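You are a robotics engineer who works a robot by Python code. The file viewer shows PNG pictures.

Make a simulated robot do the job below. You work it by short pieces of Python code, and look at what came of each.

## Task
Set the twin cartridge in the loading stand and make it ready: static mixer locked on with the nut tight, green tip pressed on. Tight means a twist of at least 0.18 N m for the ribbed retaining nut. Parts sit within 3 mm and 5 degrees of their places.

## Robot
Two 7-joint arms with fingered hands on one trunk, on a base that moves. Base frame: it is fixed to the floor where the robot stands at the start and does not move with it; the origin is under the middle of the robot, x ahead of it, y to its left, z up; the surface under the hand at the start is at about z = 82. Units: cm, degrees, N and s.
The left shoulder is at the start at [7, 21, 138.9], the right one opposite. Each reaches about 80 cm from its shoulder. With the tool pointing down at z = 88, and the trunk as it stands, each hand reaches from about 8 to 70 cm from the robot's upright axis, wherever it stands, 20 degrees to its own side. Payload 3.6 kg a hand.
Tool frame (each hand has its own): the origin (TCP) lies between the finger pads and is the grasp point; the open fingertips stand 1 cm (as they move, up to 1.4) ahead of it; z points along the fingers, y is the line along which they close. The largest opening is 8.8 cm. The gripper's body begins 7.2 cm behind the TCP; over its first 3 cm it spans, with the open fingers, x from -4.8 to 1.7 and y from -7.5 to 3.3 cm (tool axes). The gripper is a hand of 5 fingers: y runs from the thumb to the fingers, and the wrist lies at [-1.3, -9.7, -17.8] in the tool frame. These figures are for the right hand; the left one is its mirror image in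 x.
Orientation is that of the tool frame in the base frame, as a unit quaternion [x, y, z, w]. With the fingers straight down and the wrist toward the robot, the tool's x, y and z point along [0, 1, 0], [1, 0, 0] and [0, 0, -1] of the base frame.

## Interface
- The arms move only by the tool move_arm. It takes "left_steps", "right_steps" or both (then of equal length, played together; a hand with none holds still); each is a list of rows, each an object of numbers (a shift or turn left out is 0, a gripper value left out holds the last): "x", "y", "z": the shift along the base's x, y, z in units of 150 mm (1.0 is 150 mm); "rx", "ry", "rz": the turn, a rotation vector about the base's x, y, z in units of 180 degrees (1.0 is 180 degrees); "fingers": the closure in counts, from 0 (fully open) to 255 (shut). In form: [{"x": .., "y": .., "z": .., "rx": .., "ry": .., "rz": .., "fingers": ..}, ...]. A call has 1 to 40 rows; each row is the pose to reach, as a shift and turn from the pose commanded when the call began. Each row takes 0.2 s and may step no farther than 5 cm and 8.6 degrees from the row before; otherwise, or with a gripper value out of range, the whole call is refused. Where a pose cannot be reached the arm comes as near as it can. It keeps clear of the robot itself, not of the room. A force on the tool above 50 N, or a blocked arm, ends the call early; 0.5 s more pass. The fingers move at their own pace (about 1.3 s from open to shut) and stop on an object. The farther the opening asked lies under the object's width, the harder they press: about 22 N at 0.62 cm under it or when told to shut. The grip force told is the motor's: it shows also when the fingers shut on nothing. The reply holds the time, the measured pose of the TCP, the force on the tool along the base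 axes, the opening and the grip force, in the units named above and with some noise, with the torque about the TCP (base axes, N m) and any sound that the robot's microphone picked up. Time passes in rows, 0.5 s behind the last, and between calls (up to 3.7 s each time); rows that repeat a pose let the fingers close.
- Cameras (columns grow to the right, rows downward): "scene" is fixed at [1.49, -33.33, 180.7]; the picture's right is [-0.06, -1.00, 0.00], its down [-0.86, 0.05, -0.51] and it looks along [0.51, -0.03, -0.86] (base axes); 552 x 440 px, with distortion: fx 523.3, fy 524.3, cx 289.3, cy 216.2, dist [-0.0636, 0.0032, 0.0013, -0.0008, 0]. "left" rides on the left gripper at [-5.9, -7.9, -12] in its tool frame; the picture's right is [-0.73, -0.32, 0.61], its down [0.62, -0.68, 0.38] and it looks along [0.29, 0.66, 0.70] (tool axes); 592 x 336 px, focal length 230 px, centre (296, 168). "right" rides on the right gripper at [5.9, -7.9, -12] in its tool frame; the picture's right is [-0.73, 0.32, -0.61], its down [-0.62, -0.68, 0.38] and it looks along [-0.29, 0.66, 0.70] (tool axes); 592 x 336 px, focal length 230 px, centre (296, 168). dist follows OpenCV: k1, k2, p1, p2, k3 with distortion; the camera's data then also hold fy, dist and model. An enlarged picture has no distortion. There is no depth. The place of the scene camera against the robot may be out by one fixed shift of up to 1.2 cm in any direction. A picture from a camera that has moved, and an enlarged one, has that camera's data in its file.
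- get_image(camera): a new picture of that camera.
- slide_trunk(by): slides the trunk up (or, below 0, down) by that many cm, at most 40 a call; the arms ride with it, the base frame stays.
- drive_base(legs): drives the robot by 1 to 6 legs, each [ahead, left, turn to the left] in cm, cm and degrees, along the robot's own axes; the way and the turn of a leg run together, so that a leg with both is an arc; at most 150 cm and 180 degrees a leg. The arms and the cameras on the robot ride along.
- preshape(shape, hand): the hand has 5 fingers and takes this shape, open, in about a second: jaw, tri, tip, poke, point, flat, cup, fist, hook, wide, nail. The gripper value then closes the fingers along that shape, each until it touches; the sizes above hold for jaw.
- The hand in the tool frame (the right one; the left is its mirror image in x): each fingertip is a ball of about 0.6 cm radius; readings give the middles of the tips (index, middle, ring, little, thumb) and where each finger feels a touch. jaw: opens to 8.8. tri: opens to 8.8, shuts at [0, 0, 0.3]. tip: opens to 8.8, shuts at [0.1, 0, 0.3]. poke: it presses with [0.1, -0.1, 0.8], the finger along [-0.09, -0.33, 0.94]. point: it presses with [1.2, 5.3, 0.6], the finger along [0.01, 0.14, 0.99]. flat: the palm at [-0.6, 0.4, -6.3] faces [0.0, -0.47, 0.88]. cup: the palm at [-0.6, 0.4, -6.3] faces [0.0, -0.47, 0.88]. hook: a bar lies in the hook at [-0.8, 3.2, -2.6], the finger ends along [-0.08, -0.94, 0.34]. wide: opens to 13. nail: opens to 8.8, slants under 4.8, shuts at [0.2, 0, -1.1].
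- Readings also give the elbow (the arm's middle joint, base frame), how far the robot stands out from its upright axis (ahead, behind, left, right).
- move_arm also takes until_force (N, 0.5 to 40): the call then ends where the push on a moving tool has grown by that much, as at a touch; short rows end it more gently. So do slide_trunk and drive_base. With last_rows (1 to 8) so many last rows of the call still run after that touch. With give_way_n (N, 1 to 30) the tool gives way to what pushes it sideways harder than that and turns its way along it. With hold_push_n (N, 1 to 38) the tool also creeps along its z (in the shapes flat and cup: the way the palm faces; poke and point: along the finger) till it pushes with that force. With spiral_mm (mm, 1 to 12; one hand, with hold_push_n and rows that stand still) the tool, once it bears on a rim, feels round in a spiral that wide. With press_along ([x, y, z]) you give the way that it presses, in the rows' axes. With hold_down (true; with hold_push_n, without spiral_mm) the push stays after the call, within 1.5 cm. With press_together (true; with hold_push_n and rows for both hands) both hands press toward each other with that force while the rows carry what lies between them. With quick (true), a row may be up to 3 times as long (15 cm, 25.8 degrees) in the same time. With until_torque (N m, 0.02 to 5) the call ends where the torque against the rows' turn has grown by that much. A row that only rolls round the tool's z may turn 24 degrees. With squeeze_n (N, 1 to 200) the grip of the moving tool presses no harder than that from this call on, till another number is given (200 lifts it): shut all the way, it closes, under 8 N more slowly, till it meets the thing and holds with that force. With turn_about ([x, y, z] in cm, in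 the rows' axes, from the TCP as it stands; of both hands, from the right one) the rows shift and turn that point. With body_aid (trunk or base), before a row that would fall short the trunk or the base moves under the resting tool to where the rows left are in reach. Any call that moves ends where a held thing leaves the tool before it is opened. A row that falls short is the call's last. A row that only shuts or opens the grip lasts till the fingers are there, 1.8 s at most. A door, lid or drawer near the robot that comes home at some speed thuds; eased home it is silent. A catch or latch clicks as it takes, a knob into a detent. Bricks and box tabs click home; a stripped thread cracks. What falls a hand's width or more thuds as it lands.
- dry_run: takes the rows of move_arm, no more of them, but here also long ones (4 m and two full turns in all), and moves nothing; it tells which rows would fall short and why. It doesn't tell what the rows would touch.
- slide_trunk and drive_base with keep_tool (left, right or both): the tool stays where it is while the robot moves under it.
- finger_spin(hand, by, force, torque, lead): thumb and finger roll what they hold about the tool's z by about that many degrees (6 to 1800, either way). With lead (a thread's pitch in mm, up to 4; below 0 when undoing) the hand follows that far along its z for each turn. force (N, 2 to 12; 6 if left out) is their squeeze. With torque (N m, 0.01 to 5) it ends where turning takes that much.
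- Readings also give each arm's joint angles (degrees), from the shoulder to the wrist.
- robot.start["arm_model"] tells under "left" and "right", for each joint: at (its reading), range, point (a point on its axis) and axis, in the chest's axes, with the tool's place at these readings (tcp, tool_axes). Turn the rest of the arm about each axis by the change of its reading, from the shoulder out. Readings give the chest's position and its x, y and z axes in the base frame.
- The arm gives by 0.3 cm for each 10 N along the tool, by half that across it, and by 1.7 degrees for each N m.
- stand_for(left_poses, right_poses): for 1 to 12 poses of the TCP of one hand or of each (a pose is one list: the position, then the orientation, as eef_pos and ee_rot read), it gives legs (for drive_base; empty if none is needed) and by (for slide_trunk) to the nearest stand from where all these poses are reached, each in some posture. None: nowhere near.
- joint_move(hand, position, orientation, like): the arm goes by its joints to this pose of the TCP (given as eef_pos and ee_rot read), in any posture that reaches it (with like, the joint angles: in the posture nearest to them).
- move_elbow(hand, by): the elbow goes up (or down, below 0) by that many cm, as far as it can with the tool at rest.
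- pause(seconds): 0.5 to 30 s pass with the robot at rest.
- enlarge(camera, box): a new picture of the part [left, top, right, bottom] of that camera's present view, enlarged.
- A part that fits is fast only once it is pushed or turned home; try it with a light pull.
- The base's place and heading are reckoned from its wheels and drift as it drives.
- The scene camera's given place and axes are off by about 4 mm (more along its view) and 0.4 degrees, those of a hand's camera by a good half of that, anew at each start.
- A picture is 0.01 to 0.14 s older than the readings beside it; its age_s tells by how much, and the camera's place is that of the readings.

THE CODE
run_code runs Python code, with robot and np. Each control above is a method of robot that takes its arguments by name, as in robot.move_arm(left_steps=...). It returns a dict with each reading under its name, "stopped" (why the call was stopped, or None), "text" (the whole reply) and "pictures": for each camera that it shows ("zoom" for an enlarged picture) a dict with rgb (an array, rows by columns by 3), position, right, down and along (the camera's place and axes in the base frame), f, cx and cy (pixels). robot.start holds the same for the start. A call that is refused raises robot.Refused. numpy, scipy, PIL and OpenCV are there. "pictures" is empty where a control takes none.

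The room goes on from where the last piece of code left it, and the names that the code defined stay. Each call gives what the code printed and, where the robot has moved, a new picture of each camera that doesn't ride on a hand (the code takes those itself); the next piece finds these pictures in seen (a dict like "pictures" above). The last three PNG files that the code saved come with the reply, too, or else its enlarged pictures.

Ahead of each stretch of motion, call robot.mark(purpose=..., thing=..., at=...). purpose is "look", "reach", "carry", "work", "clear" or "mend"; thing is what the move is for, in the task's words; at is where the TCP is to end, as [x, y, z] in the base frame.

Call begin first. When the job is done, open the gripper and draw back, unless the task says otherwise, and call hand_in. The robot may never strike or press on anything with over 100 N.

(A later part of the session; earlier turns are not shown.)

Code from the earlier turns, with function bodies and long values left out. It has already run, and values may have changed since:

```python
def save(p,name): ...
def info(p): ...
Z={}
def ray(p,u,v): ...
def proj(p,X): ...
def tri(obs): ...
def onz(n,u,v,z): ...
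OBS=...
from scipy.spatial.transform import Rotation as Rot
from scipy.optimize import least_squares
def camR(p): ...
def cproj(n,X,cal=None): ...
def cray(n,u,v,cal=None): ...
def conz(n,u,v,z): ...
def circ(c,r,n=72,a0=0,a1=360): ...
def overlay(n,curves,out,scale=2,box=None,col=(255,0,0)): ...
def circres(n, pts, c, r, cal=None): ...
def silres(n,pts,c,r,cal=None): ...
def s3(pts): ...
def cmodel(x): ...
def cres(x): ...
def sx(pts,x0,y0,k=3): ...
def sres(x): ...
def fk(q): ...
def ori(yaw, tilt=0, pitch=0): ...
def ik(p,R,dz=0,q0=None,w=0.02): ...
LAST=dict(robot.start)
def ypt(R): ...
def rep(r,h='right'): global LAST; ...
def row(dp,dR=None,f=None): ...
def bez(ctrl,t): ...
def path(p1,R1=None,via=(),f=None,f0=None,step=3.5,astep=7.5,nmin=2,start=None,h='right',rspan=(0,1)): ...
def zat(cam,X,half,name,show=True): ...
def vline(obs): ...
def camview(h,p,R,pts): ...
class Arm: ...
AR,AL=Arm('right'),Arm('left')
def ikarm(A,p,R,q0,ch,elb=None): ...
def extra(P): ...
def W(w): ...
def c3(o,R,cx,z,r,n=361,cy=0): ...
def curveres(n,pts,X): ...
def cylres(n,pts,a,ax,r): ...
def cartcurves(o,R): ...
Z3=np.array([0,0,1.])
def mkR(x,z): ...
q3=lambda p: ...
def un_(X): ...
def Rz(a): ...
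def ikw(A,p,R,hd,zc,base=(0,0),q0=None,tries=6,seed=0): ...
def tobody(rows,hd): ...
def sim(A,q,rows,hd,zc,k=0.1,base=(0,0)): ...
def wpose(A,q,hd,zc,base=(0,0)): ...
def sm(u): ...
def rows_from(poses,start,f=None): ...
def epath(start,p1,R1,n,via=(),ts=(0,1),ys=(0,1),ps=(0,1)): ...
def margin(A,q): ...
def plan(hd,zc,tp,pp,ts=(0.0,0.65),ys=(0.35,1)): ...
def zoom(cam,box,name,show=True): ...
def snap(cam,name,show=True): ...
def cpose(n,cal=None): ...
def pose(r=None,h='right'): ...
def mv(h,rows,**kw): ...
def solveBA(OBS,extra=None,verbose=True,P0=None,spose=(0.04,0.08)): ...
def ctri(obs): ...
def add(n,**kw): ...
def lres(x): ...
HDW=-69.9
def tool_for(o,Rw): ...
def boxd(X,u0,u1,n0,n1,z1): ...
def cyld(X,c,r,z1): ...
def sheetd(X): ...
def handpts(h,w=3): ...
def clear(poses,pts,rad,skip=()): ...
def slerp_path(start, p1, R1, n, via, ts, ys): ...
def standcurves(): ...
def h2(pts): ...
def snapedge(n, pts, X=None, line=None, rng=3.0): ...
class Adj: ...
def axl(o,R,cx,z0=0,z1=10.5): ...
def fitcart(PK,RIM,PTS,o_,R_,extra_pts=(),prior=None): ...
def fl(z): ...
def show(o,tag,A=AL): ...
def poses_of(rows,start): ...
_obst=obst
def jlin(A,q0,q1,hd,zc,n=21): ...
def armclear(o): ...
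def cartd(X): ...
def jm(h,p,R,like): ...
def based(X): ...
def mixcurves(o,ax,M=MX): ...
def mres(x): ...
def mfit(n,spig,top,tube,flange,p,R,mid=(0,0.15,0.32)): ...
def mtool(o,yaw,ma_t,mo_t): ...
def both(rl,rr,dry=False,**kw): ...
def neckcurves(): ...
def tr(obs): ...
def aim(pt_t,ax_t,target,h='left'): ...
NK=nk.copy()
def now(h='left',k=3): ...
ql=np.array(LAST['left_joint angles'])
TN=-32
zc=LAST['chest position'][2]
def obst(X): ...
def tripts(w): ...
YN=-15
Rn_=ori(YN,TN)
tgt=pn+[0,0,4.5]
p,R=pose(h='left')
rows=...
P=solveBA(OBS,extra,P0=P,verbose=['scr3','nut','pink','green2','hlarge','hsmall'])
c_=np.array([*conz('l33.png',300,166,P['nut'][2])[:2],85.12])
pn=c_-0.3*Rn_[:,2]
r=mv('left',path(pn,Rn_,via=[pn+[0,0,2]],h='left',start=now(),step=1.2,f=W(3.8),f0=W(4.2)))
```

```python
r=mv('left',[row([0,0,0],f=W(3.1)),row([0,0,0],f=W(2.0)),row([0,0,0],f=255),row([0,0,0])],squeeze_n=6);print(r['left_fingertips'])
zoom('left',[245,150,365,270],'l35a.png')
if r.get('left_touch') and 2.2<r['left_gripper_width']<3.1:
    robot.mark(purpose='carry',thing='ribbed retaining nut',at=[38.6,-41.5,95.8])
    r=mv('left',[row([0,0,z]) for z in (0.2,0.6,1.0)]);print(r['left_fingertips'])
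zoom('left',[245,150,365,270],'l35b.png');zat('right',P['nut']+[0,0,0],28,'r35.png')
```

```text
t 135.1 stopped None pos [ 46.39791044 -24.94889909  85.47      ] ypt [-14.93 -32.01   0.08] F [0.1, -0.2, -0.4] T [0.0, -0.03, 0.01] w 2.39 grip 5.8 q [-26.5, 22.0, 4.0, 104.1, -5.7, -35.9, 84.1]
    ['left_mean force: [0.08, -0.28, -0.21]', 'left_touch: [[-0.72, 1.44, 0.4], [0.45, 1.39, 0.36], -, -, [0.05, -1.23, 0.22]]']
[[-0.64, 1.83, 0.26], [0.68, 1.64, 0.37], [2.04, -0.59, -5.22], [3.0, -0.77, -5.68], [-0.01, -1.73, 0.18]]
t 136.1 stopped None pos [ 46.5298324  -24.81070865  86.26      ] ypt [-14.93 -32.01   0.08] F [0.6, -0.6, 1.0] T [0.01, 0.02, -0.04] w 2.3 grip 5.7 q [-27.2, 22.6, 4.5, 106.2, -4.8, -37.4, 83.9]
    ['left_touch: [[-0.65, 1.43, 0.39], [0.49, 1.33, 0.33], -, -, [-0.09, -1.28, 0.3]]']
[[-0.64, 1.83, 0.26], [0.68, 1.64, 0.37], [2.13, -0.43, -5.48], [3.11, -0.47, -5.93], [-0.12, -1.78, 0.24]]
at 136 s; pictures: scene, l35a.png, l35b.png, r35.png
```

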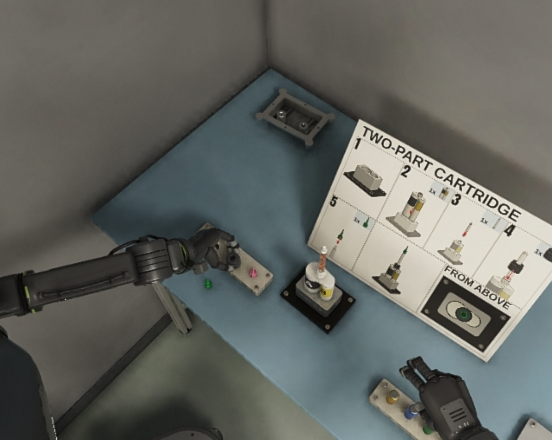

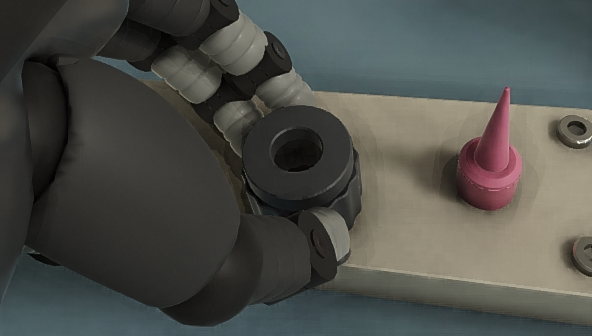

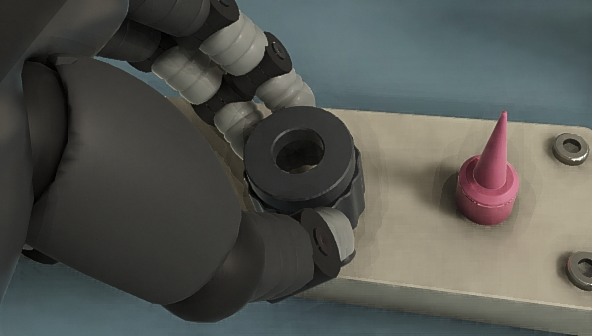

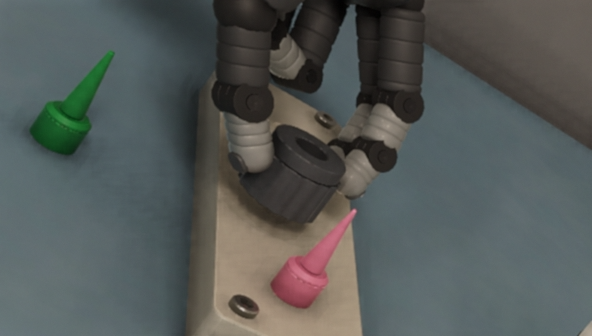

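```python
zat('scene',NK+[0,0,5],35,'s35m.png',show=False);zat('right',NK+[0,0,5],36,'r35m.png',show=False)
p,R=pose(h='left');nt_t=R.T@(np.array([46.224,-25.17,86.21])-np.array([46.35,-24.98,85.42]));na_t=R.T@Z3;print(nt_t)
YS=-58;Ro=ori(YS,TN);top=NK+[0,0,9.5]
po_=top+[0,0,1.2+2.35]-Ro@nt_t
rows=path(po_,Ro,via=[p+[0,0,14],p+[-2,-5,27],po_+[0,0,4]],h='left',step=2.2,astep=5,rspan=(0.15,1));o=sim(AL,LAST['left_joint angles'],rows,HDW,zc);show(o,'over')
tp,trd=tripts(2.6);tp=np.vstack([tp,[nt_t-1.2*na_t]]);trd=np.r_[trd,1.7]
print({k:v for k,v in clear(poses_of(rows,(p,R))[3:],tp,trd).items() if v[0]<6})
d=mv('left',rows,dry=True);print(d['text'])
if 'every row' in d['text'] and max(un_(x[1][3])[0] for x in o)<42.5:
    r=mv('left',rows);print(r['left_elbow'],un_(r['left_elbow']),r['left_fingertips'])
zat('left',top+[0,0,1],50,'l36.png');zat('right',top+[0,0,1.5],28,'r36.png');zat('scene',top+[0,0,0],35,'s36.png')
```

```text
[-0.60190796 -0.07199359 -0.55551753]
over min margin 13 maxstep 8.0 q [ 19.  54. -26. 115.  47. -55.  62.] elbow u,n,z [ 37. -23. 118.] max elbow u 42.72 wrist [ 13.  -7. 122.]
{'table': (5.2, 0, 22), 'tray': (3.3, 0, 22), 'nut': (1.2, 0, 22), 'pink': (2.5, 0, 22), 'green': (4.7, 0, 5), 'mixer': (0.6, 18, 22)}
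every row is in reach
left fingertips at the last pose, as now bent (base frame): [[39.5, -42.9, 107.9], [40.4, -42.2, 107.2], [42.9, -38.1, 111.4], [43.7, -37.4, 111.2], [38.0, -39.6, 107.7]]
at 136 s; pictures: scene, l36.png, r36.png, s36.png
```

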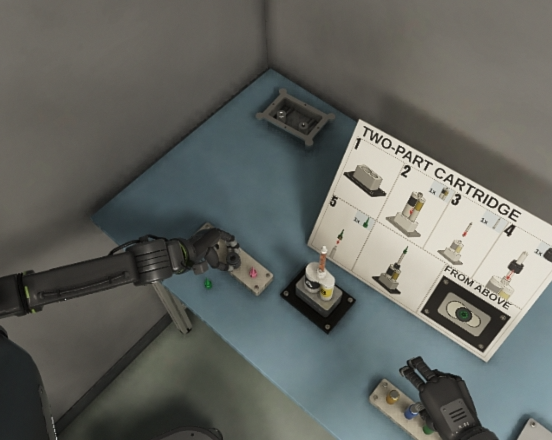

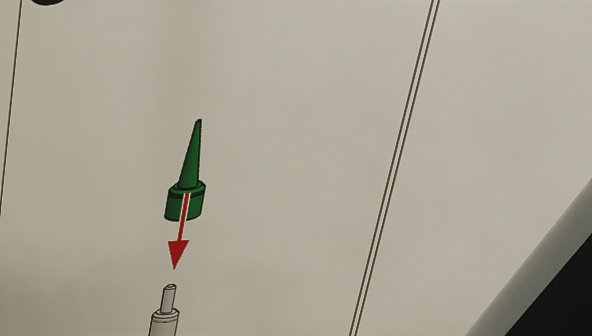

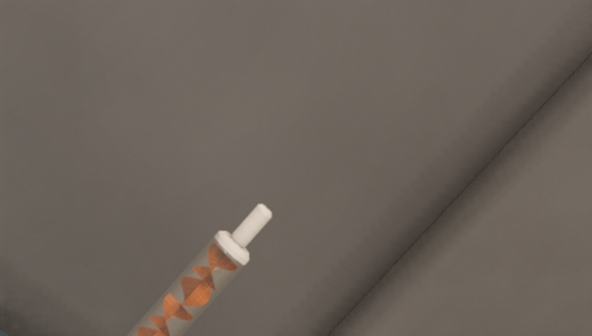

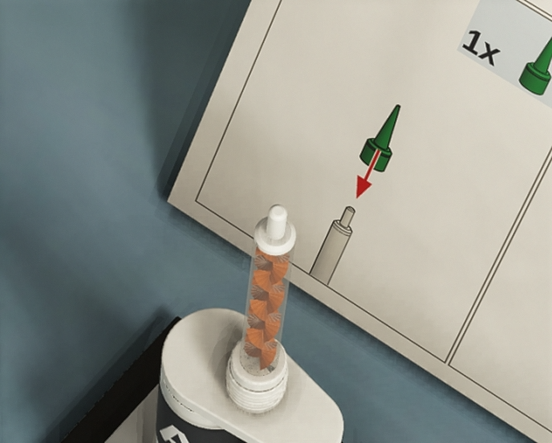

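```python
top=tr([('s36.png',278,211),('r36.png',266,208)])
for ys,rs,via in ((-55,(0.5,1),[p+[0,0,11],p+[-7,-7,20]]),(-48,(0.5,1),[p+[0,0,11],p+[-7,-7,20]]),(-55,(0.6,1),[p+[0,0,11],p+[-9,-8,22]]),(-40,(0.5,1),[p+[0,0,11],p+[-7,-7,20]])):
    Ro=ori(ys,TN);po_=top+[0,0,1.2+2.35]-Ro@nt_t
    rows=path(po_,Ro,via=via+[po_+[-1,2,5],po_+[0,0,3]],h='left',step=2.2,astep=6,rspan=rs);o=sim(AL,LAST['left_joint angles'],rows,HDW,zc);show(o,'over %d n=%d'%(ys,len(rows)))
    print({k:v for k,v in clear(poses_of(rows,(p,R))[3:],tp,trd).items() if v[0]<3})
```

```text
[ 38.68 -41.56 105.16] [[-1.4, 0.6], [1.3, 0.8]]
over -55 n=21 min margin 6 maxstep 6.0 q [ 17.  52. -23. 116.  43. -58.  64.] elbow u,n,z [ 36. -23. 117.] max elbow u 36.4 wrist [ 12.  -8. 122.]
{'nut': (1.3, 0, 22), 'pink': (2.3, 0, 22), 'mixer': (0.8, 17, 22)}
over -48 n=21 min margin 4 maxstep 6.0 q [ 17.  51. -24. 119.  35. -62.  74.] elbow u,n,z [ 36. -24. 116.] max elbow u 36.08 wrist [ 11.  -9. 122.]
{'nut': (1.3, 0, 22), 'pink': (2.3, 0, 22), 'mixer': (0.8, 17, 22)}
over -55 n=23 min margin 0 maxstep 7.0 q [ 17.  52. -23. 116.  43. -58.  64.] elbow u,n,z [ 36. -23. 117.] max elbow u 36.31 wrist [ 12.  -8. 122.]
{'tray': (2.9, 0, 22), 'nut': (0.8, 0, 22), 'pink': (2.3, 0, 22), 'mixer': (0.8, 19, 22)}
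over -40 n=21 min margin 1 maxstep 6.0 q [ 17.  50. -26. 122.  26. -68.  85.] elbow u,n,z [ 35. -23. 116.] max elbow u 35.47 wrist [ 10. -11. 122.]
{'nut': (1.3, 0, 22), 'pink': (2.3, 0, 22), 'mixer': (0.8, 17, 22)}
at 136 s; pictures: none, as the robot has not moved
```

```python
YS=-55;Ro=ori(YS,TN);po_=top+[0,0,1.1+2.35]-Ro@nt_t
rows=path(po_,Ro,via=[p+[0,0,11],p+[-6,-7,21],po_+[-1,2,6],po_+[0,0,4]],h='left',step=2.0,astep=6,rspan=(0.42,1));o=sim(AL,LAST['left_joint angles'],rows,HDW,zc);show(o,'over')
print({k:v for k,v in clear(poses_of(rows,(p,R))[3:],tp,trd).items() if v[0]<3})
d=mv('left',rows,dry=True);print(d['text'])
if 'every row' in d['text'] and max(un_(x[1][3])[0] for x in o)<41:
    r=mv('left',rows);print(r['left_elbow'],un_(r['left_elbow']),r['left_fingertips'])
zat('left',top+[0,0,1.5],45,'l36.png');zat('right',top+[0,0,1.5],28,'r36b.png');zat('scene',top+[0,0,0],35,'s36b.png')
```

```text
over min margin 9 maxstep 6.0 q [ 18.  54. -26. 116.  43. -56.  66.] elbow u,n,z [ 37. -23. 118.] max elbow u 37.73 wrist [ 12.  -8. 122.]
{'tray': (2.7, 0, 22), 'nut': (0.6, 0, 22), 'pink': (2.3, 0, 22), 'mixer': (0.7, 20, 22)}
every row is in reach
left fingertips at the last pose, as now bent (base frame): [[39.7, -42.9, 108.1], [40.6, -42.1, 107.3], [42.9, -37.9, 111.5], [43.7, -37.2, 111.3], [38.1, -39.7, 107.8]]
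t 141.3 stopped None pos [ 38.81800781 -41.5357516  108.02      ] ypt [-54.81 -32.14  -0.31] F [0.4, -0.3, -0.6] T [-0.02, 0.01, -0.01] w 2.14 grip 5.6 q [14.1, 47.4, -17.4, 116.7, 42.4, -61.7, 59.4]
    ['left_touch: [[-0.64, 1.52, 0.4], [0.53, 1.22, 0.44], -, -, [-0.02, -1.21, 0.23]]']
[45.59, 1.4, 114.93] [ 35.61 -24.91 114.93] [[-0.64, 1.83, 0.26], [0.68, 1.64, 0.37], [2.24, -0.43, -5.44], [3.11, -0.47, -5.93], [0.04, -1.66, 0.3]]
at 141 s; pictures: scene, l36.png, r36b.png, s36b.png
```

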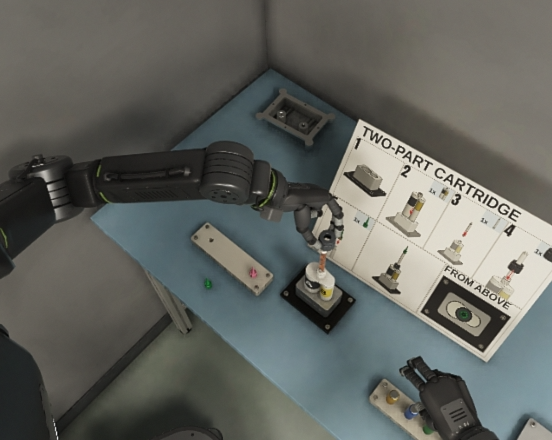

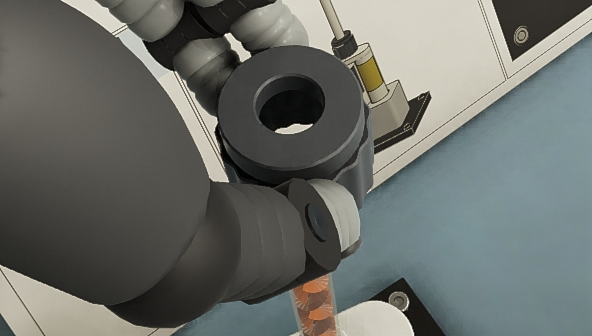

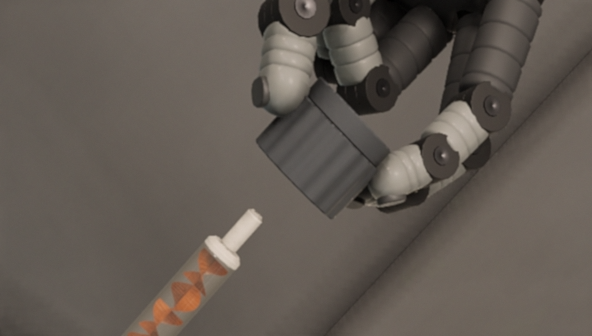

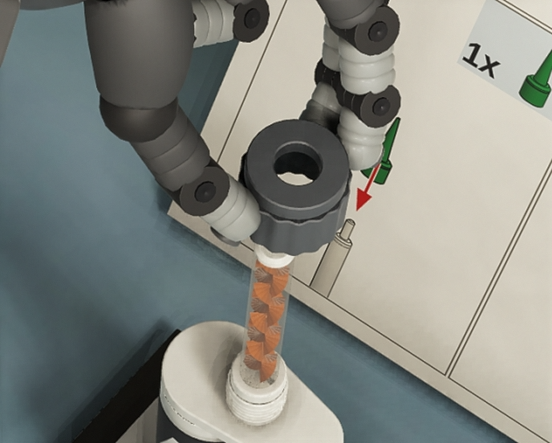

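```python
p,R=pose(h='left')
def nres(x):
    o=x[:3];ax=np.array([x[3],x[4],1]);ax/=np.linalg.norm(ax);Rn=mkR([1,0,0],ax);rt,rr,H=x[5:8]
    return np.concatenate([cproj('s36b.png',o)-[297,163],cproj('l36.png',o)-[289,103],
      curveres('s36b.png',[(246,160),(270,127),(300,119),(335,137),(349,165)],c3(o,Rn,0,-0.03,rt)),
      curveres('l36.png',[(220,100),(245,61),(295,45),(345,66),(363,105)],c3(o,Rn,0,-0.03,rt)),
      cproj('r36b.png',o)-[355.5,115.5],cproj('r36b.png',o-H*ax)-[294,180.5],
      cylres('r36b.png',[(260,137),(275,121),(336,216),(355,197)],o,ax,rr),
      curveres('s36b.png',[(268,251),(292,256),(320,249)],c3(o,Rn,0,-H,rr))/2])
s=least_squares(nres,[*(p+R@nt_t),0,0,1.27,1.38,2.2],loss='soft_l1');print(np.round(s.x,3),np.round(s.fun,1),p+R@nt_t)
no=s.x[:3];na=np.array([s.x[3],s.x[4],1]);na/=np.linalg.norm(na);NH=s.x[7];print('lean',np.degrees(na[:2]))
top2=tr([('s36.png',278,211),('r36b.png',256,213)]);print('bottom offset',no-NH*na-top2)
fl_=tr([('s36.png',259,366),('r35m.png',*cproj('r35m.png',NK+[0,0,0.41]))])
print('tube in left view',cylres('l36.png',[(292,295),(304,333),(330,280),(339,325)],top2,Z3,0.55))
```

```text
[ 3.86710e+01 -4.18470e+01  1.08629e+02  8.30000e-02 -4.30000e-02
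  1.28400e+00  1.39400e+00  2.20200e+00] [-1.1 -2.3  1.  -1.8  1.6  3.6  0.   0.7 -1.9 -0.7 -2.3 -0.6  3.6 -0.2
  0.2  4.  -0.1  0.5 -0.4  0.1 -0.1 -0.3 -0.4 -0.8 -0.8] [ 38.60336847 -41.60266452 108.81090367]
lean [ 4.76320818 -2.44814448]
[ 38.69 -41.55 105.15] [[-1.5, 0.6], [1.4, 0.8]]
bottom offset [-0.19719287 -0.1980633   1.2849145 ]
[ 38.53 -41.55  95.84] [[-0.3, 0.2], [0.3, 0.1]]
tube in left view [ 2.80057566  0.03305701 -7.60302644 -4.56265036]
at 141 s; pictures: none, as the robot has not moved
```

```python
def nutcurves(o,ax):
    Rn=mkR([1,0,0],ax);return [c3(o,Rn,0,0,1.28,40),c3(o,Rn,0,0,0.58,24),c3(o,Rn,0,-0.5,1.39,40),c3(o,Rn,0,-NH,1.39,40)]
vl=np.linspace(top2-[0,0,5],top2+[0,0,5],40)
overlay('r36b.png',nutcurves(no,na)+[vl],'a.png',scale=3,box=[140,20,480,336]);overlay('s36b.png',nutcurves(no,na)+[vl],'b.png',scale=3,box=[180,90,420,400]);overlay('l36.png',nutcurves(no,na)+[vl],'c.png',scale=3,box=[180,10,420,336])
```

```text
at 141 s; pictures: a.png, b.png, c.png
```

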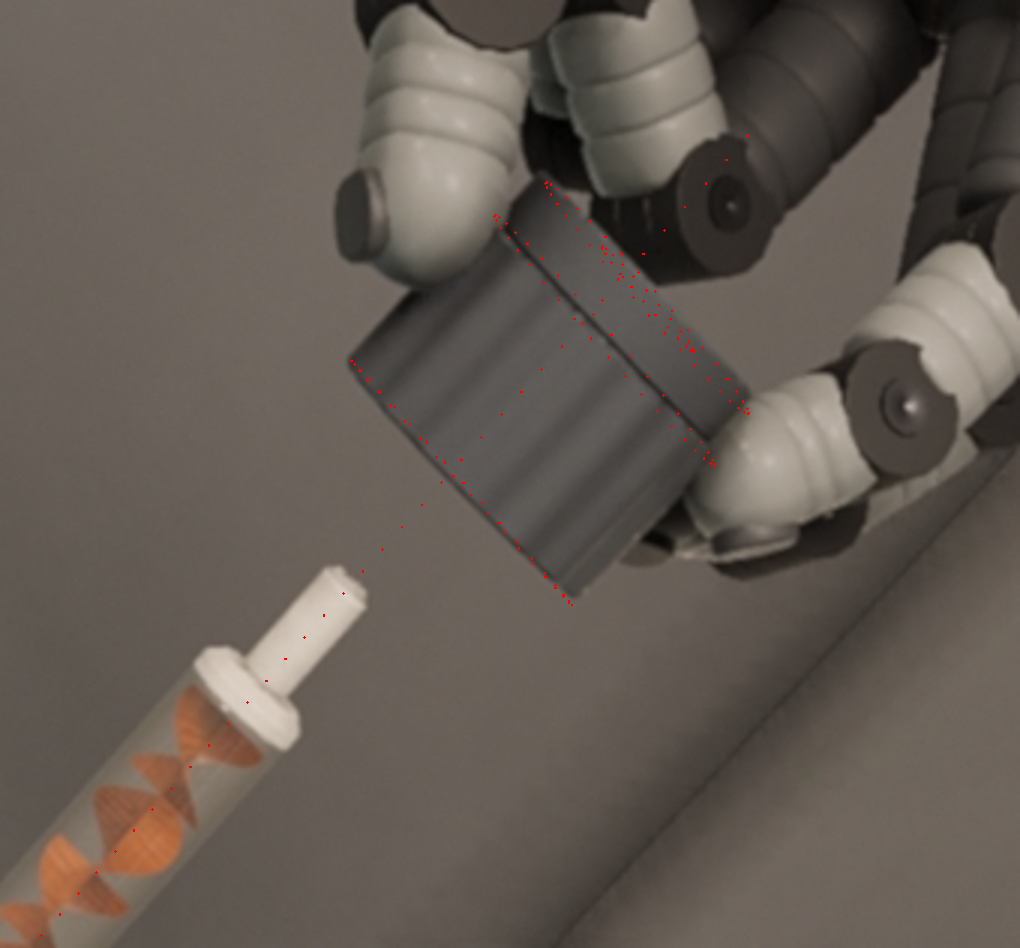

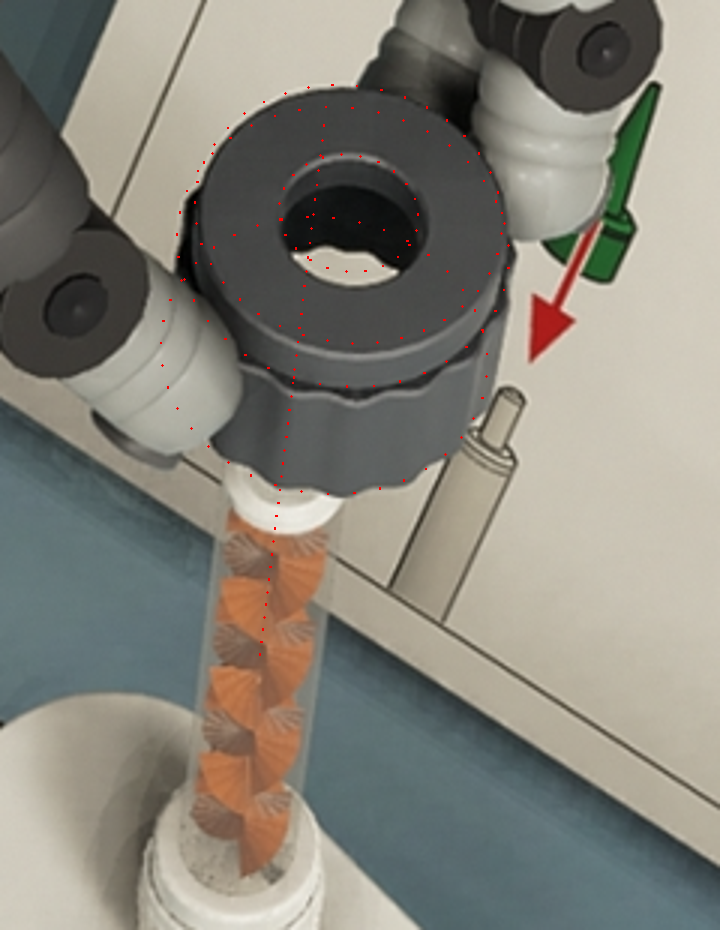

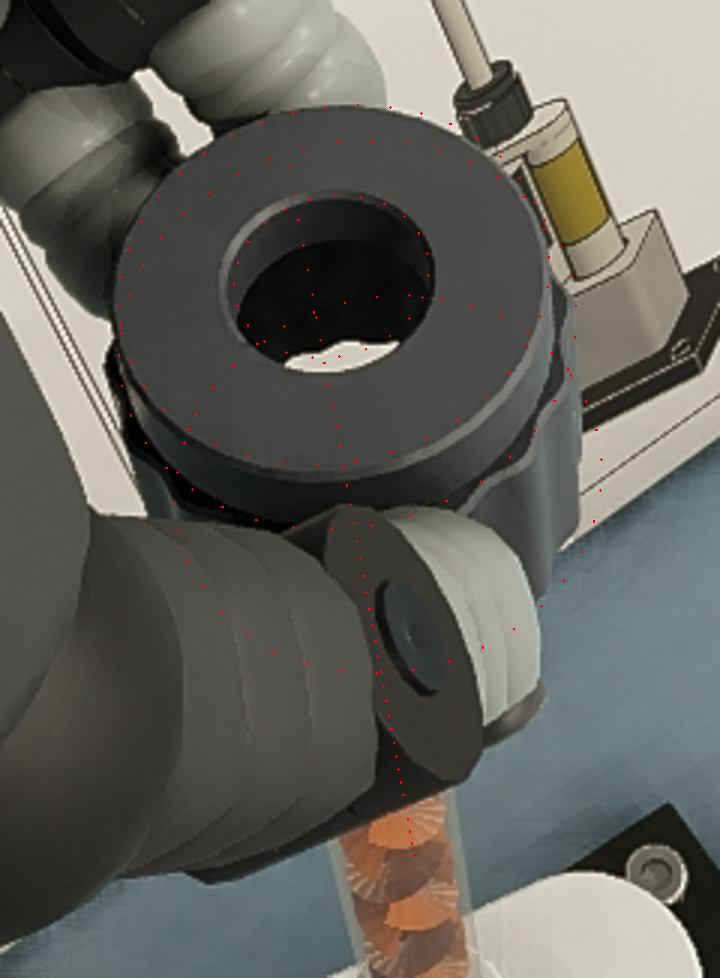

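```python
A3=lambda pts:sx(pts,140,20);B3=lambda pts:sx(pts,180,90);C3=lambda pts:sx(pts,180,10)
def nres2(x):
    o=x[:3];ax=np.array([x[3],x[4],1]);ax/=np.linalg.norm(ax);Rn=mkR([1,0,0],ax);rt,rr,H=x[5:8]
    mt=x[8:11];mx_=np.array([x[11],x[12],1]);mx_/=np.linalg.norm(mx_)
    d={'scene':np.r_[x[13:15],0,0,0,0],'left':np.r_[x[15:17],0,0,0,0],'right':np.r_[x[17:19],0,0,0,0]}
    with Adj(d):
        r=[cproj('s36b.png',o)-B3([(355,219)])[0],cproj('l36.png',o)-C3([(328,280)])[0],
      curveres('s36b.png',B3([(197,215),(250,120),(355,87),(460,135),(508,240)]),c3(o,Rn,0,-0.04,rt)),
      curveres('l36.png',C3([(114,300),(170,170),(340,104),(490,160),(548,280)]),c3(o,Rn,0,-0.04,rt)),
      cproj('r36b.png',o)-A3([(647,283)])[0],cproj('r36b.png',o-H*ax)-A3([(459,481)])[0],
      cylres('r36b.png',A3([(355,352),(400,303),(580,595),(650,522)]),o,ax,rr),
      cylres('l36.png',C3([(578,380),(580,500),(112,385),(140,495)]),o,ax,rr-0.02)/2,
      cylres('s36b.png',B3([(512,295),(492,410),(180,265)]),o,ax,rr-0.02)/2,
      curveres('s36b.png',B3([(255,475),(350,496),(440,462)]),c3(o,Rn,0,-H,rr-0.02))/2,
      cproj('r36b.png',mt)-A3([(351,582)])[0],cproj('s36.png',mt)-[278,211],
      cylres('r36b.png',A3([(195,668),(10,872),(285,752),(125,930)]),mt,mx_,0.55),cylres('s36b.png',B3([(220,540),(190,790),(338,560),(305,790)]),mt,mx_,0.55),
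      cylres('l36.png',C3([(331,850),(362,970),(453,800),(482,960)]),mt,mx_,0.55),cproj('s36.png',mt-9.1*mx_)-[259,366]]
    return np.concatenate(r+[x[13:19]/0.06])
s=least_squares(nres2,[*no,0.04,-0.04,1.28,1.39,2.2,*top2,0.01,0,0,0,0,0,0,0],loss='soft_l1');x=s.x;print(np.round(x,3),np.round(s.fun,1))
no=x[:3];na=np.array([x[3],x[4],1]);na/=np.linalg.norm(na);NH=x[7];top2=x[8:11];mx_=np.array([x[11],x[12],1]);mx_/=np.linalg.norm(mx_)
print('nut lean',np.degrees(na[:2]),'mixer lean',np.degrees(mx_[:2]),'hole offset',no-0.25*na-top2,'mixer base',top2-9.5*mx_)
```

```text
[ 3.86160e+01 -4.17970e+01  1.08711e+02  1.20000e-02 -2.50000e-02
  1.28600e+00  1.40600e+00  2.29700e+00  3.88270e+01 -4.15510e+01
  1.05080e+02  1.80000e-02 -6.00000e-03 -7.80000e-02 -6.10000e-02
  5.70000e-02 -1.20000e-02  8.00000e-03  3.70000e-02] [-0.6  1.  -0.4 -0.7 -0.5  0.1 -1.   0.7 -0.3  1.1 -0.7 -0.8  0.5  0.3
  0.5 -0.2  0.9  0.4 -0.2 -0.2 -0.3 -0.2  1.   0.3 -0.2  0.6  0.4  1.
 -0.3  0.4  0.1  0.3 -0.2  1.3  0.7 -0.6 -0.9 -0.4 -0.1  0.4 -1.2 -0.8
 -0.4 -0.6 -0.7  0.2 -1.3 -1.2  0.3 -3.9 -1.3 -1.   1.  -0.2  0.1  0.6]
nut lean [ 0.69424606 -1.418394  ] mixer lean [ 1.04981555 -0.35581107] hole offset [-0.21434882 -0.24003624  3.38089446] mixer base [ 38.65301108 -41.49164998  95.58148665]
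at 141 s; pictures: none, as the robot has not moved
```

```python
p,R=pose(h='left');nt_t=R.T@(no-p);na_t=R.T@na
v=np.cross(na,mx_*0.5+Z3*0.5);R1=Rot.from_rotvec(v).as_matrix()@R
tg=top2-0.5*mx_;p1=tg-R1@nt_t
rv=Rot.from_matrix(R1@R.T).as_rotvec();dd=p1-p
rows=[row(dd*[min(1,i/2),min(1,i/2),u],rv*min(1,i/2)) for i,u in enumerate([0.05,0.16,0.32,0.5,0.68,0.84,0.95,1.0],1)]
r=mv('left',rows,until_force=2.5);p,R=pose(h='left');print(p+R@nt_t-tg)
zat('left',top2,35,'l37.png');zat('right',top2+[0,0,-1],28,'r37.png');zat('scene',top2+[0,0,-1],35,'s37.png')
```

```text
t 143.6 stopped None pos [ 39.04144104 -41.28881518 103.9       ] ypt [-55.86 -32.62   1.21] F [-0.6, -0.3, -0.5] T [-0.01, 0.01, 0.02] w 2.15 grip 6.1 q [9.1, 45.8, -18.0, 113.2, 39.2, -53.9, 57.0]
    ['left_touch: [[-0.61, 1.39, 0.46], [0.49, 1.33, 0.51], -, -, [0.08, -1.18, 0.28]]']
[0.0162787  0.01455276 0.01540886]
at 144 s; pictures: scene, l37.png, r37.png, s37.png
```

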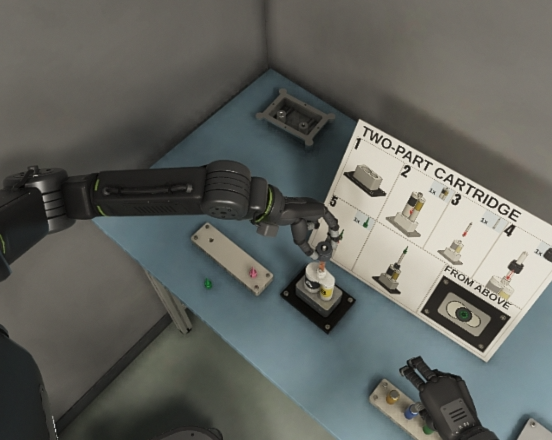

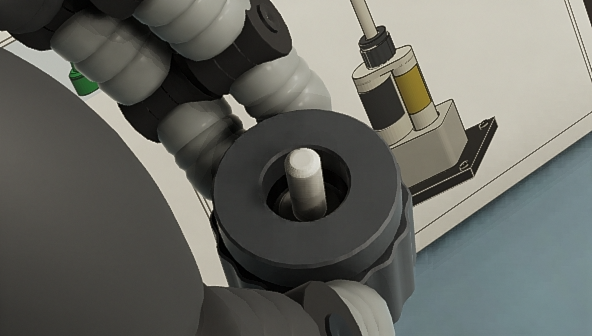

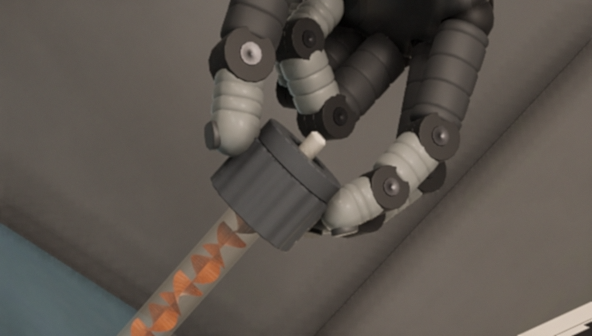

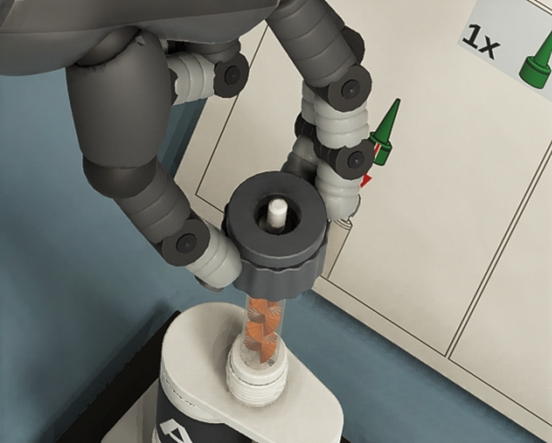

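```python
zs=[0.2,0.45,0.7,1.0,1.4,1.9,2.4,2.9,3.4,3.9,4.4,4.9,5.4,5.8,6.1,6.35,6.6,6.8,7.0,7.2,7.4,7.6,7.8,8.0,8.2]
r=mv('left',[row(-z*mx_) for z in zs],until_force=3);p,R=pose(h='left');print('nut top',p+R@nt_t)
zat('left',NK+[0,0,4],80,'l38.png');zat('right',NK+[0,0,4],42,'r38.png');zat('scene',NK+[0,0,4],35,'s38.png')
```

```text
t 148.9 stopped stopped in row 24 (left hand): the force on the tool changed by as much as was asked; the commanded pose now lies on the row's line, as far along as the tool got pos [ 38.96338305 -41.1477232   96.44      ] ypt [-55.73 -32.68   1.29] F [-0.3, -0.5, 1.1] T [-0.05, 0.01, 0.04] w 2.2 grip 5.8 q [5.6, 41.3, -21.1, 103.3, 35.6, -43.2, 52.3]
    ['left_touch: [[-0.71, 1.38, 0.44], [0.43, 1.29, 0.43], -, -, [-0.1, -1.17, 0.27]]']
nut top [ 38.75696266 -41.39147123  97.13560578]
at 149 s; pictures: scene, l38.png, r38.png, s38.png
```

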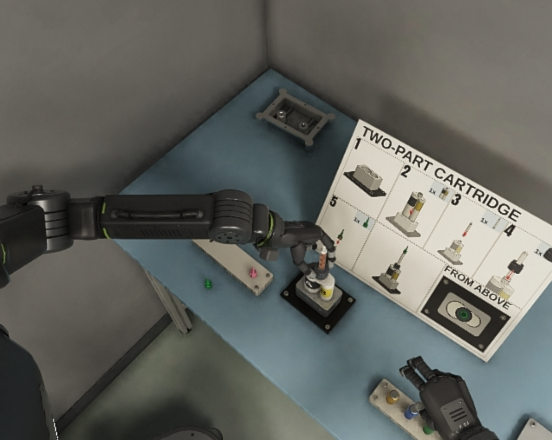

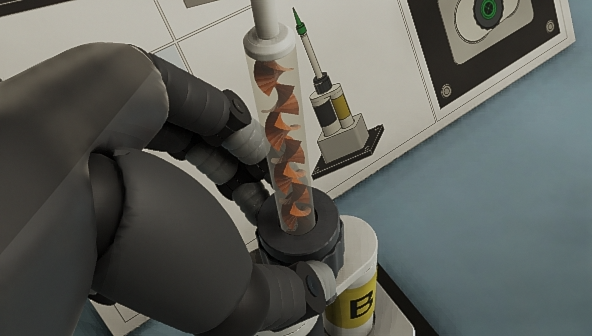

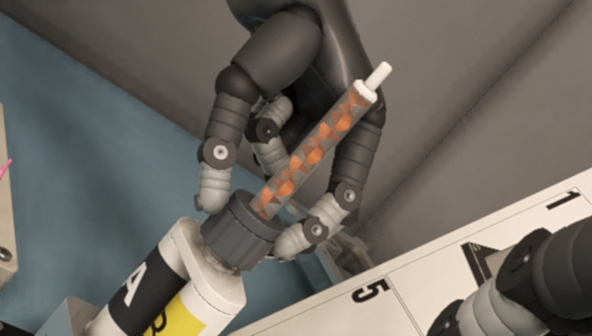

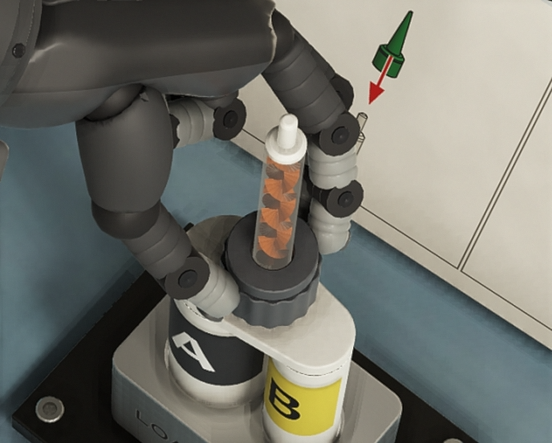

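```python
zat('right',NK+[0,0,0],28,'r38b.png',show=False)
AXP=np.array([38.72,-41.45,0])
def ramp(total,step):
    n=int(np.ceil(abs(total)/step))+2
    w=np.ones(n);w[0]=0.3;w[1]=0.7;w[-1]=0.3;w[-2]=0.7
    return np.cumsum(w)/w.sum()*total
def turnrows(total,step=8.4,dz=0.0,start=None,f=None,dxy=(0,0)):
    p,R=start or pose(h='left');c=np.array([AXP[0],AXP[1],p[2]]);out=[]
    for i,a in enumerate(ramp(total,step)):
        u=a/total;out.append(row(Rz(a)@(p-c)+c-p+[dxy[0]*min(1,3*u),dxy[1]*min(1,3*u),dz*u],np.radians([0,0,a]),f))
    return out
robot.mark(purpose='work',thing='ribbed retaining nut',at=[38.7,-41.4,95.7])
rows=turnrows(-62,step=6);print(mv('left',rows,dry=True)['text'])
r=mv('left',rows,hold_push_n=2,press_along=[0,0,-1],until_torque=0.12);p,R=pose(h='left');print('nut top',p+R@nt_t,r['left_fingertips'],un_(r['left_elbow']))
zat('right',NK+[0,0,0],28,'r39.png');zat('scene',NK+[0,0,4],35,'s39.png');save(Z['r38b.png'],'a.png')
```

```text
every row is in reach
left fingertips at the last pose, as now bent (base frame): [[38.0, -42.3, 96.4], [39.1, -42.8, 95.8], [44.0, -42.8, 99.8], [44.9, -43.1, 99.6], [40.1, -39.6, 96.2]]
t 152.1 stopped None pos [ 39.13590473 -41.69015869  96.4       ] ypt [-117.81  -32.93    1.26] F [0.7, -0.9, 0.8] T [0.0, 0.01, 0.04] w 2.27 grip 6.0 q [37.8, 36.5, -36.4, 59.6, 97.7, -74.3, -40.6]
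    ['left_touch: [[-0.7, 1.42, 0.3], [0.47, 1.32, 0.45], -, -, [-0.04, -1.23, 0.21]]']
nut top [ 38.82644604 -41.62351248  97.09690995] [[-0.71, 1.83, 0.39], [0.68, 1.64, 0.37], [2.24, -0.43, -5.44], [3.11, -0.47, -5.93], [-0.05, -1.67, 0.28]] [ 26.78 -18.34 116.65]
at 152 s; pictures: scene, r39.png, s39.png, a.png
```

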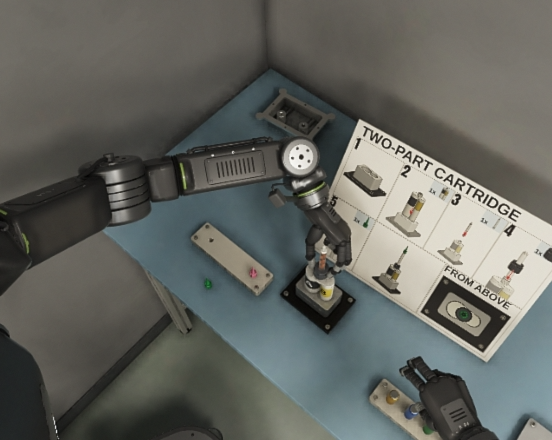

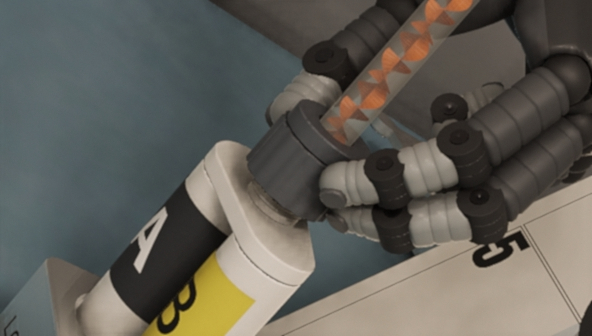

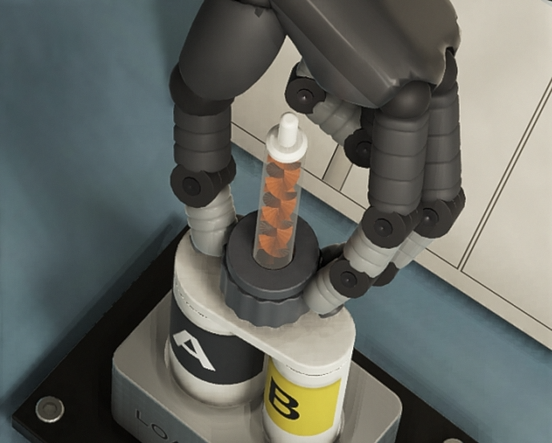

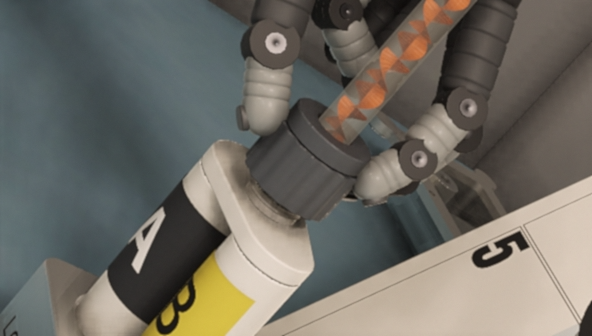

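```python
AXP=np.array([38.76,-41.52,0]);NT=np.array([-0.58,0.0,-0.45]);print(nt_t)
def grip_pose(yaw,ztop):
    R=ori(yaw,-32.5,0.5);c=np.array([AXP[0],AXP[1],ztop-0.85]);return c-R@np.array([0,0.0,0.3]),R
print(grip_pose(-117.8,97.1)[0],pose(h='left')[0])
def regrip(yaw,ztop,sq=8,wopen=3.9,dry=False):
    p,R=pose(h='left');y0=ypt(R)[0];pe,Re=grip_pose(yaw,ztop);ps,Rs_=grip_pose(y0,ztop)
    e0=p-ps;er=Rot.from_matrix(R@Rs_.T).as_rotvec();rows=[row([0,0,0.05],f=W(wopen))]
    for a in ramp(yaw-y0,8.3):
        u=a/(yaw-y0);pp,RR=grip_pose(y0+a,ztop);k=max(0,1-2*u)
        pp=pp+k*e0+[0,0,0.25*np.sin(np.pi*u)];RR=Rot.from_rotvec(k*er).as_matrix()@RR
        rows.append(row(pp-p,RR@R.T,W(wopen)))
    if dry: return mv('left',rows,dry=True)['text'],rows
    last=dict(rows[-1]);rows+=[dict(last,fingers=255.0),dict(last,fingers=255.0)]
    return mv('left',rows,squeeze_n=sq)
t_,rows=regrip(5,97.1,dry=True);print(t_);o=sim(AL,LAST['left_joint angles'],rows,HDW,zc);show(o,'ret');print([round(margin(AL,x[0])) for x in o])
print(clear(poses_of(rows,pose(h='left')),*tripts(3.9)))
```

```text
[-0.63469216  0.09461441 -0.41725753]
[ 38.90380106 -41.59285815  96.5030078 ] [ 39.13590473 -41.69015869  96.4       ]
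every row is in reach
left fingertips at the last pose, as now bent (base frame): [[41.0, -41.3, 96.4], [40.8, -40.1, 95.7], [38.2, -36.0, 99.8], [38.0, -35.1, 99.7], [37.4, -41.0, 96.1]]
ret min margin 1 maxstep 21.0 q [  3.   3. -13. 106. -34. -78.  98.] elbow u,n,z [ 18. -37. 105.] max elbow u 36.45 wrist [ -0. -15. 111.]
[8, 12, 18, 26, 34, 42, 48, 47, 43, 39, 34, 27, 20, 13, 7, 3, 1, 3]
{'table': (13.1, 1, 12), 'tray': (13.6, 1, 4), 'nut': (15.2, 16, 21), 'pink': (11.7, 16, 21), 'green': (19.1, 17, 21), 'stand': (8.0, 1, 12), 'sheet': (8.6, 0, 1), 'wall': (31.4, 5, 1), 'cart': (1.1, 0, 12), 'mixer': (1.1, 17, 4)}
at 152 s; pictures: scene
```

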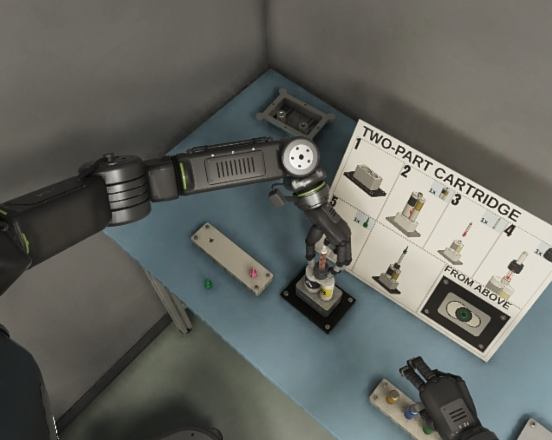

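```python
YA,YB=-3,-120
r=regrip(YA,97.1);print(r['left_fingertips'],un_(r['left_elbow']))
zat('left',NK+[0,0,4],80,'l40.png')
if r['stopped'] is None and r.get('left_touch') and r['left_gripper_width']>2.0:
    r=mv('left',turnrows(YB-ypt(pose(h='left')[1])[0]),hold_push_n=2,press_along=[0,0,-1],until_torque=0.12);print(r['left_fingertips'],un_(r['left_elbow']))
zat('right',NK+[0,0,0],28,'r41.png');zat('scene',NK+[0,0,4],35,'s41.png')
```

```text
t 158.4 stopped None pos [ 38.65120193 -41.30342468  96.39      ] ypt [ -3.04 -32.17   0.48] F [0.1, 0.0, 0.6] T [-0.01, -0.03, 0.03] w 2.21 grip 5.2 q [2.5, 12.4, -17.3, 108.1, -24.4, -76.1, 98.1]
    ['left_mean force: [0.66, 0.16, 0.29]', 'left_touch: [[-0.64, 1.2, 0.33], [0.67, 1.08, 0.41], -, -, [-0.09, -1.41, 0.3]]']
[[-0.69, 1.55, 0.33], [0.7, 1.5, 0.31], [2.1, -0.59, -5.04], [3.08, -0.67, -5.6], [-0.02, -1.91, 0.25]] [ 22.49 -35.34 105.24]
t 163.0 stopped None pos [ 38.93730551 -41.58740486  96.22      ] ypt [-120.08  -32.32    0.78] F [-1.8, -2.4, 2.2] T [-0.06, 0.05, 0.02] w 2.22 grip 8.4 q [40.1, 36.7, -40.0, 57.9, 99.6, -74.8, -42.9]
    ['left_touch: [[-0.69, 1.3, 0.37], [0.55, 1.21, 0.58], -, -, [0.05, -1.33, 0.22]]']
[[-0.61, 1.7, 0.42], [0.81, 1.46, 0.32], [2.19, -0.37, -5.47], [3.09, -0.47, -5.9], [0.05, -1.82, 0.22]] [ 26.33 -17.83 117.33]
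at 163 s; pictures: scene, l40.png, r41.png, s41.png
```

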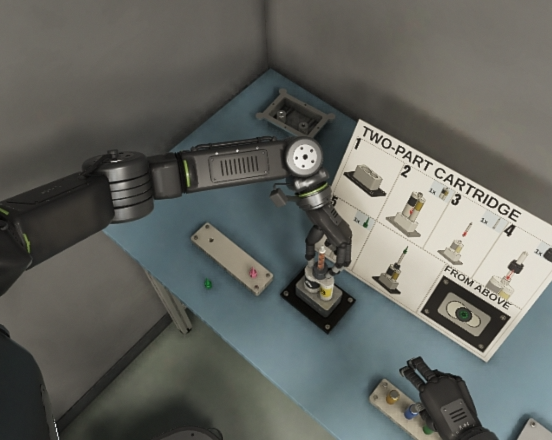

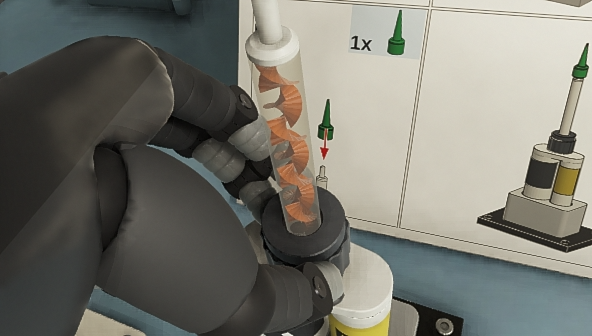

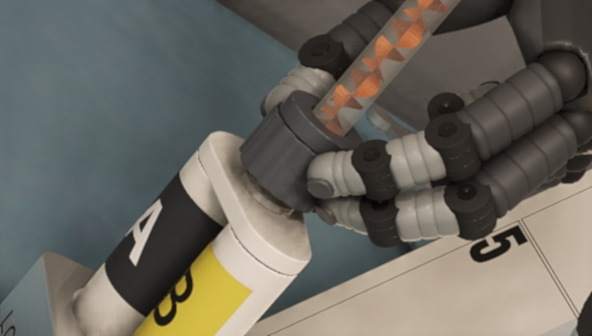

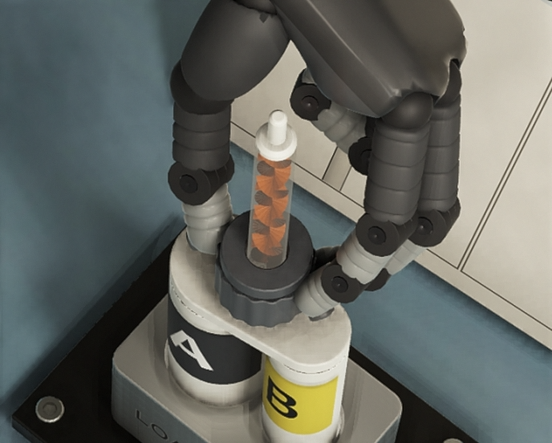

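```python
AX0=np.array([38.57,-41.53,0]);ZT_=97.0;TOT=62+117;LOG=[]
def stroke(sq=8,tq=0.12,step=8.4):
    global AXP,ZT_,TOT
    AXP=AX0.copy();r=regrip(YA,ZT_,sq=sq)
    if r['stopped'] is not None or not r.get('left_touch') or r['left_gripper_width']<1.9: print('GRIP PROBLEM');return r,False
    ft=np.array(r['left_fingertips']);ym=((ft[0,1]+ft[1,1])/2+0.1+ft[4,1])/2;p,R=pose(h='left');AXP=(p+R@[0,ym,0.3])*[1,1,0];y0=ypt(R)[0];z0=p[2]
    r=mv('left',turnrows(YB-y0,step=step,dxy=0.5*(AX0-AXP)[:2]),hold_push_n=2,press_along=[0,0,-1],until_torque=tq);p,R=pose(h='left');da=y0-ypt(R)[0];TOT+=da;ZT_-=0.2*da/360
    print('  felt axis',AXP[:2].round(2),'turned',round(da),'total',round(TOT),'z',round(z0,2),'->',round(p[2],2))
    return r,r['stopped'] is None
for i in range(2):
    r,ok=stroke()
    if not ok: break
zat('right',NK+[0,0,0],28,'r42.png');zat('scene',NK+[0,0,4],35,'s42.png');zat('right',NK+[0,0,4.5],36,'r42m.png')
```

```text
t 169.7 stopped None pos [ 38.63065116 -41.34314452  96.24      ] ypt [-2.730e+00 -3.246e+01 -3.000e-02] F [0.0, 0.4, -0.6] T [-0.01, -0.01, -0.01] w 2.07 grip 6.0 q [3.2, 14.7, -19.3, 108.0, -22.9, -76.9, 100.8]
    ['left_mean force: [0.3, -0.02, 0.2]', 'left_touch: [[-0.59, 1.2, 0.5], [0.59, 1.22, 0.37], -, -, [-0.09, -1.4, 0.31]]']
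t 174.2 stopped None pos [ 38.86496332 -41.75642144  96.07      ] ypt [-120.28  -32.79    0.47] F [1.7, 0.0, 3.6] T [0.02, 0.0, -0.01] w 1.97 grip 7.8 q [40.9, 37.0, -42.4, 58.0, 101.1, -74.1, -42.7]
    ['left_touch: [[-0.74, 1.13, 0.41], [0.6, 1.26, 0.48], -, -, [-0.06, -1.33, 0.3]]']
  felt axis [ 38.54 -41.5 ] turned 118 total 297 z 96.24 -> 96.07
t 180.8 stopped None pos [ 38.41191569 -41.25011339  96.4       ] ypt [ -2.59 -32.1    0.1 ] F [0.7, 0.8, -0.7] T [0.0, -0.04, 0.03] w 2.38 grip 6.1 q [4.1, 16.7, -21.7, 108.3, -22.2, -78.6, 103.1]
    ['left_mean force: [1.18, -0.01, 0.39]', 'left_touch: [[-0.58, 1.52, 0.42], [0.55, 1.39, 0.28], -, -, [-0.12, -1.23, 0.24]]']
t 184.8 stopped None pos [ 38.94910076 -41.45755543  96.24      ] ypt [-119.89  -32.46    0.15] F [1.8, -2.0, 1.7] T [0.03, -0.02, 0.04] w 2.15 grip 8.0 q [41.2, 38.3, -44.4, 59.1, 102.6, -72.8, -42.3]
    ['left_touch: [[-0.68, 1.35, 0.33], [0.51, 1.42, 0.31], -, -, [0.01, -1.2, 0.33]]']
  felt axis [ 38.59 -41.42] turned 117 total 414 z 96.4 -> 96.24
at 185 s; pictures: scene, r42.png, s42.png, r42m.png
```

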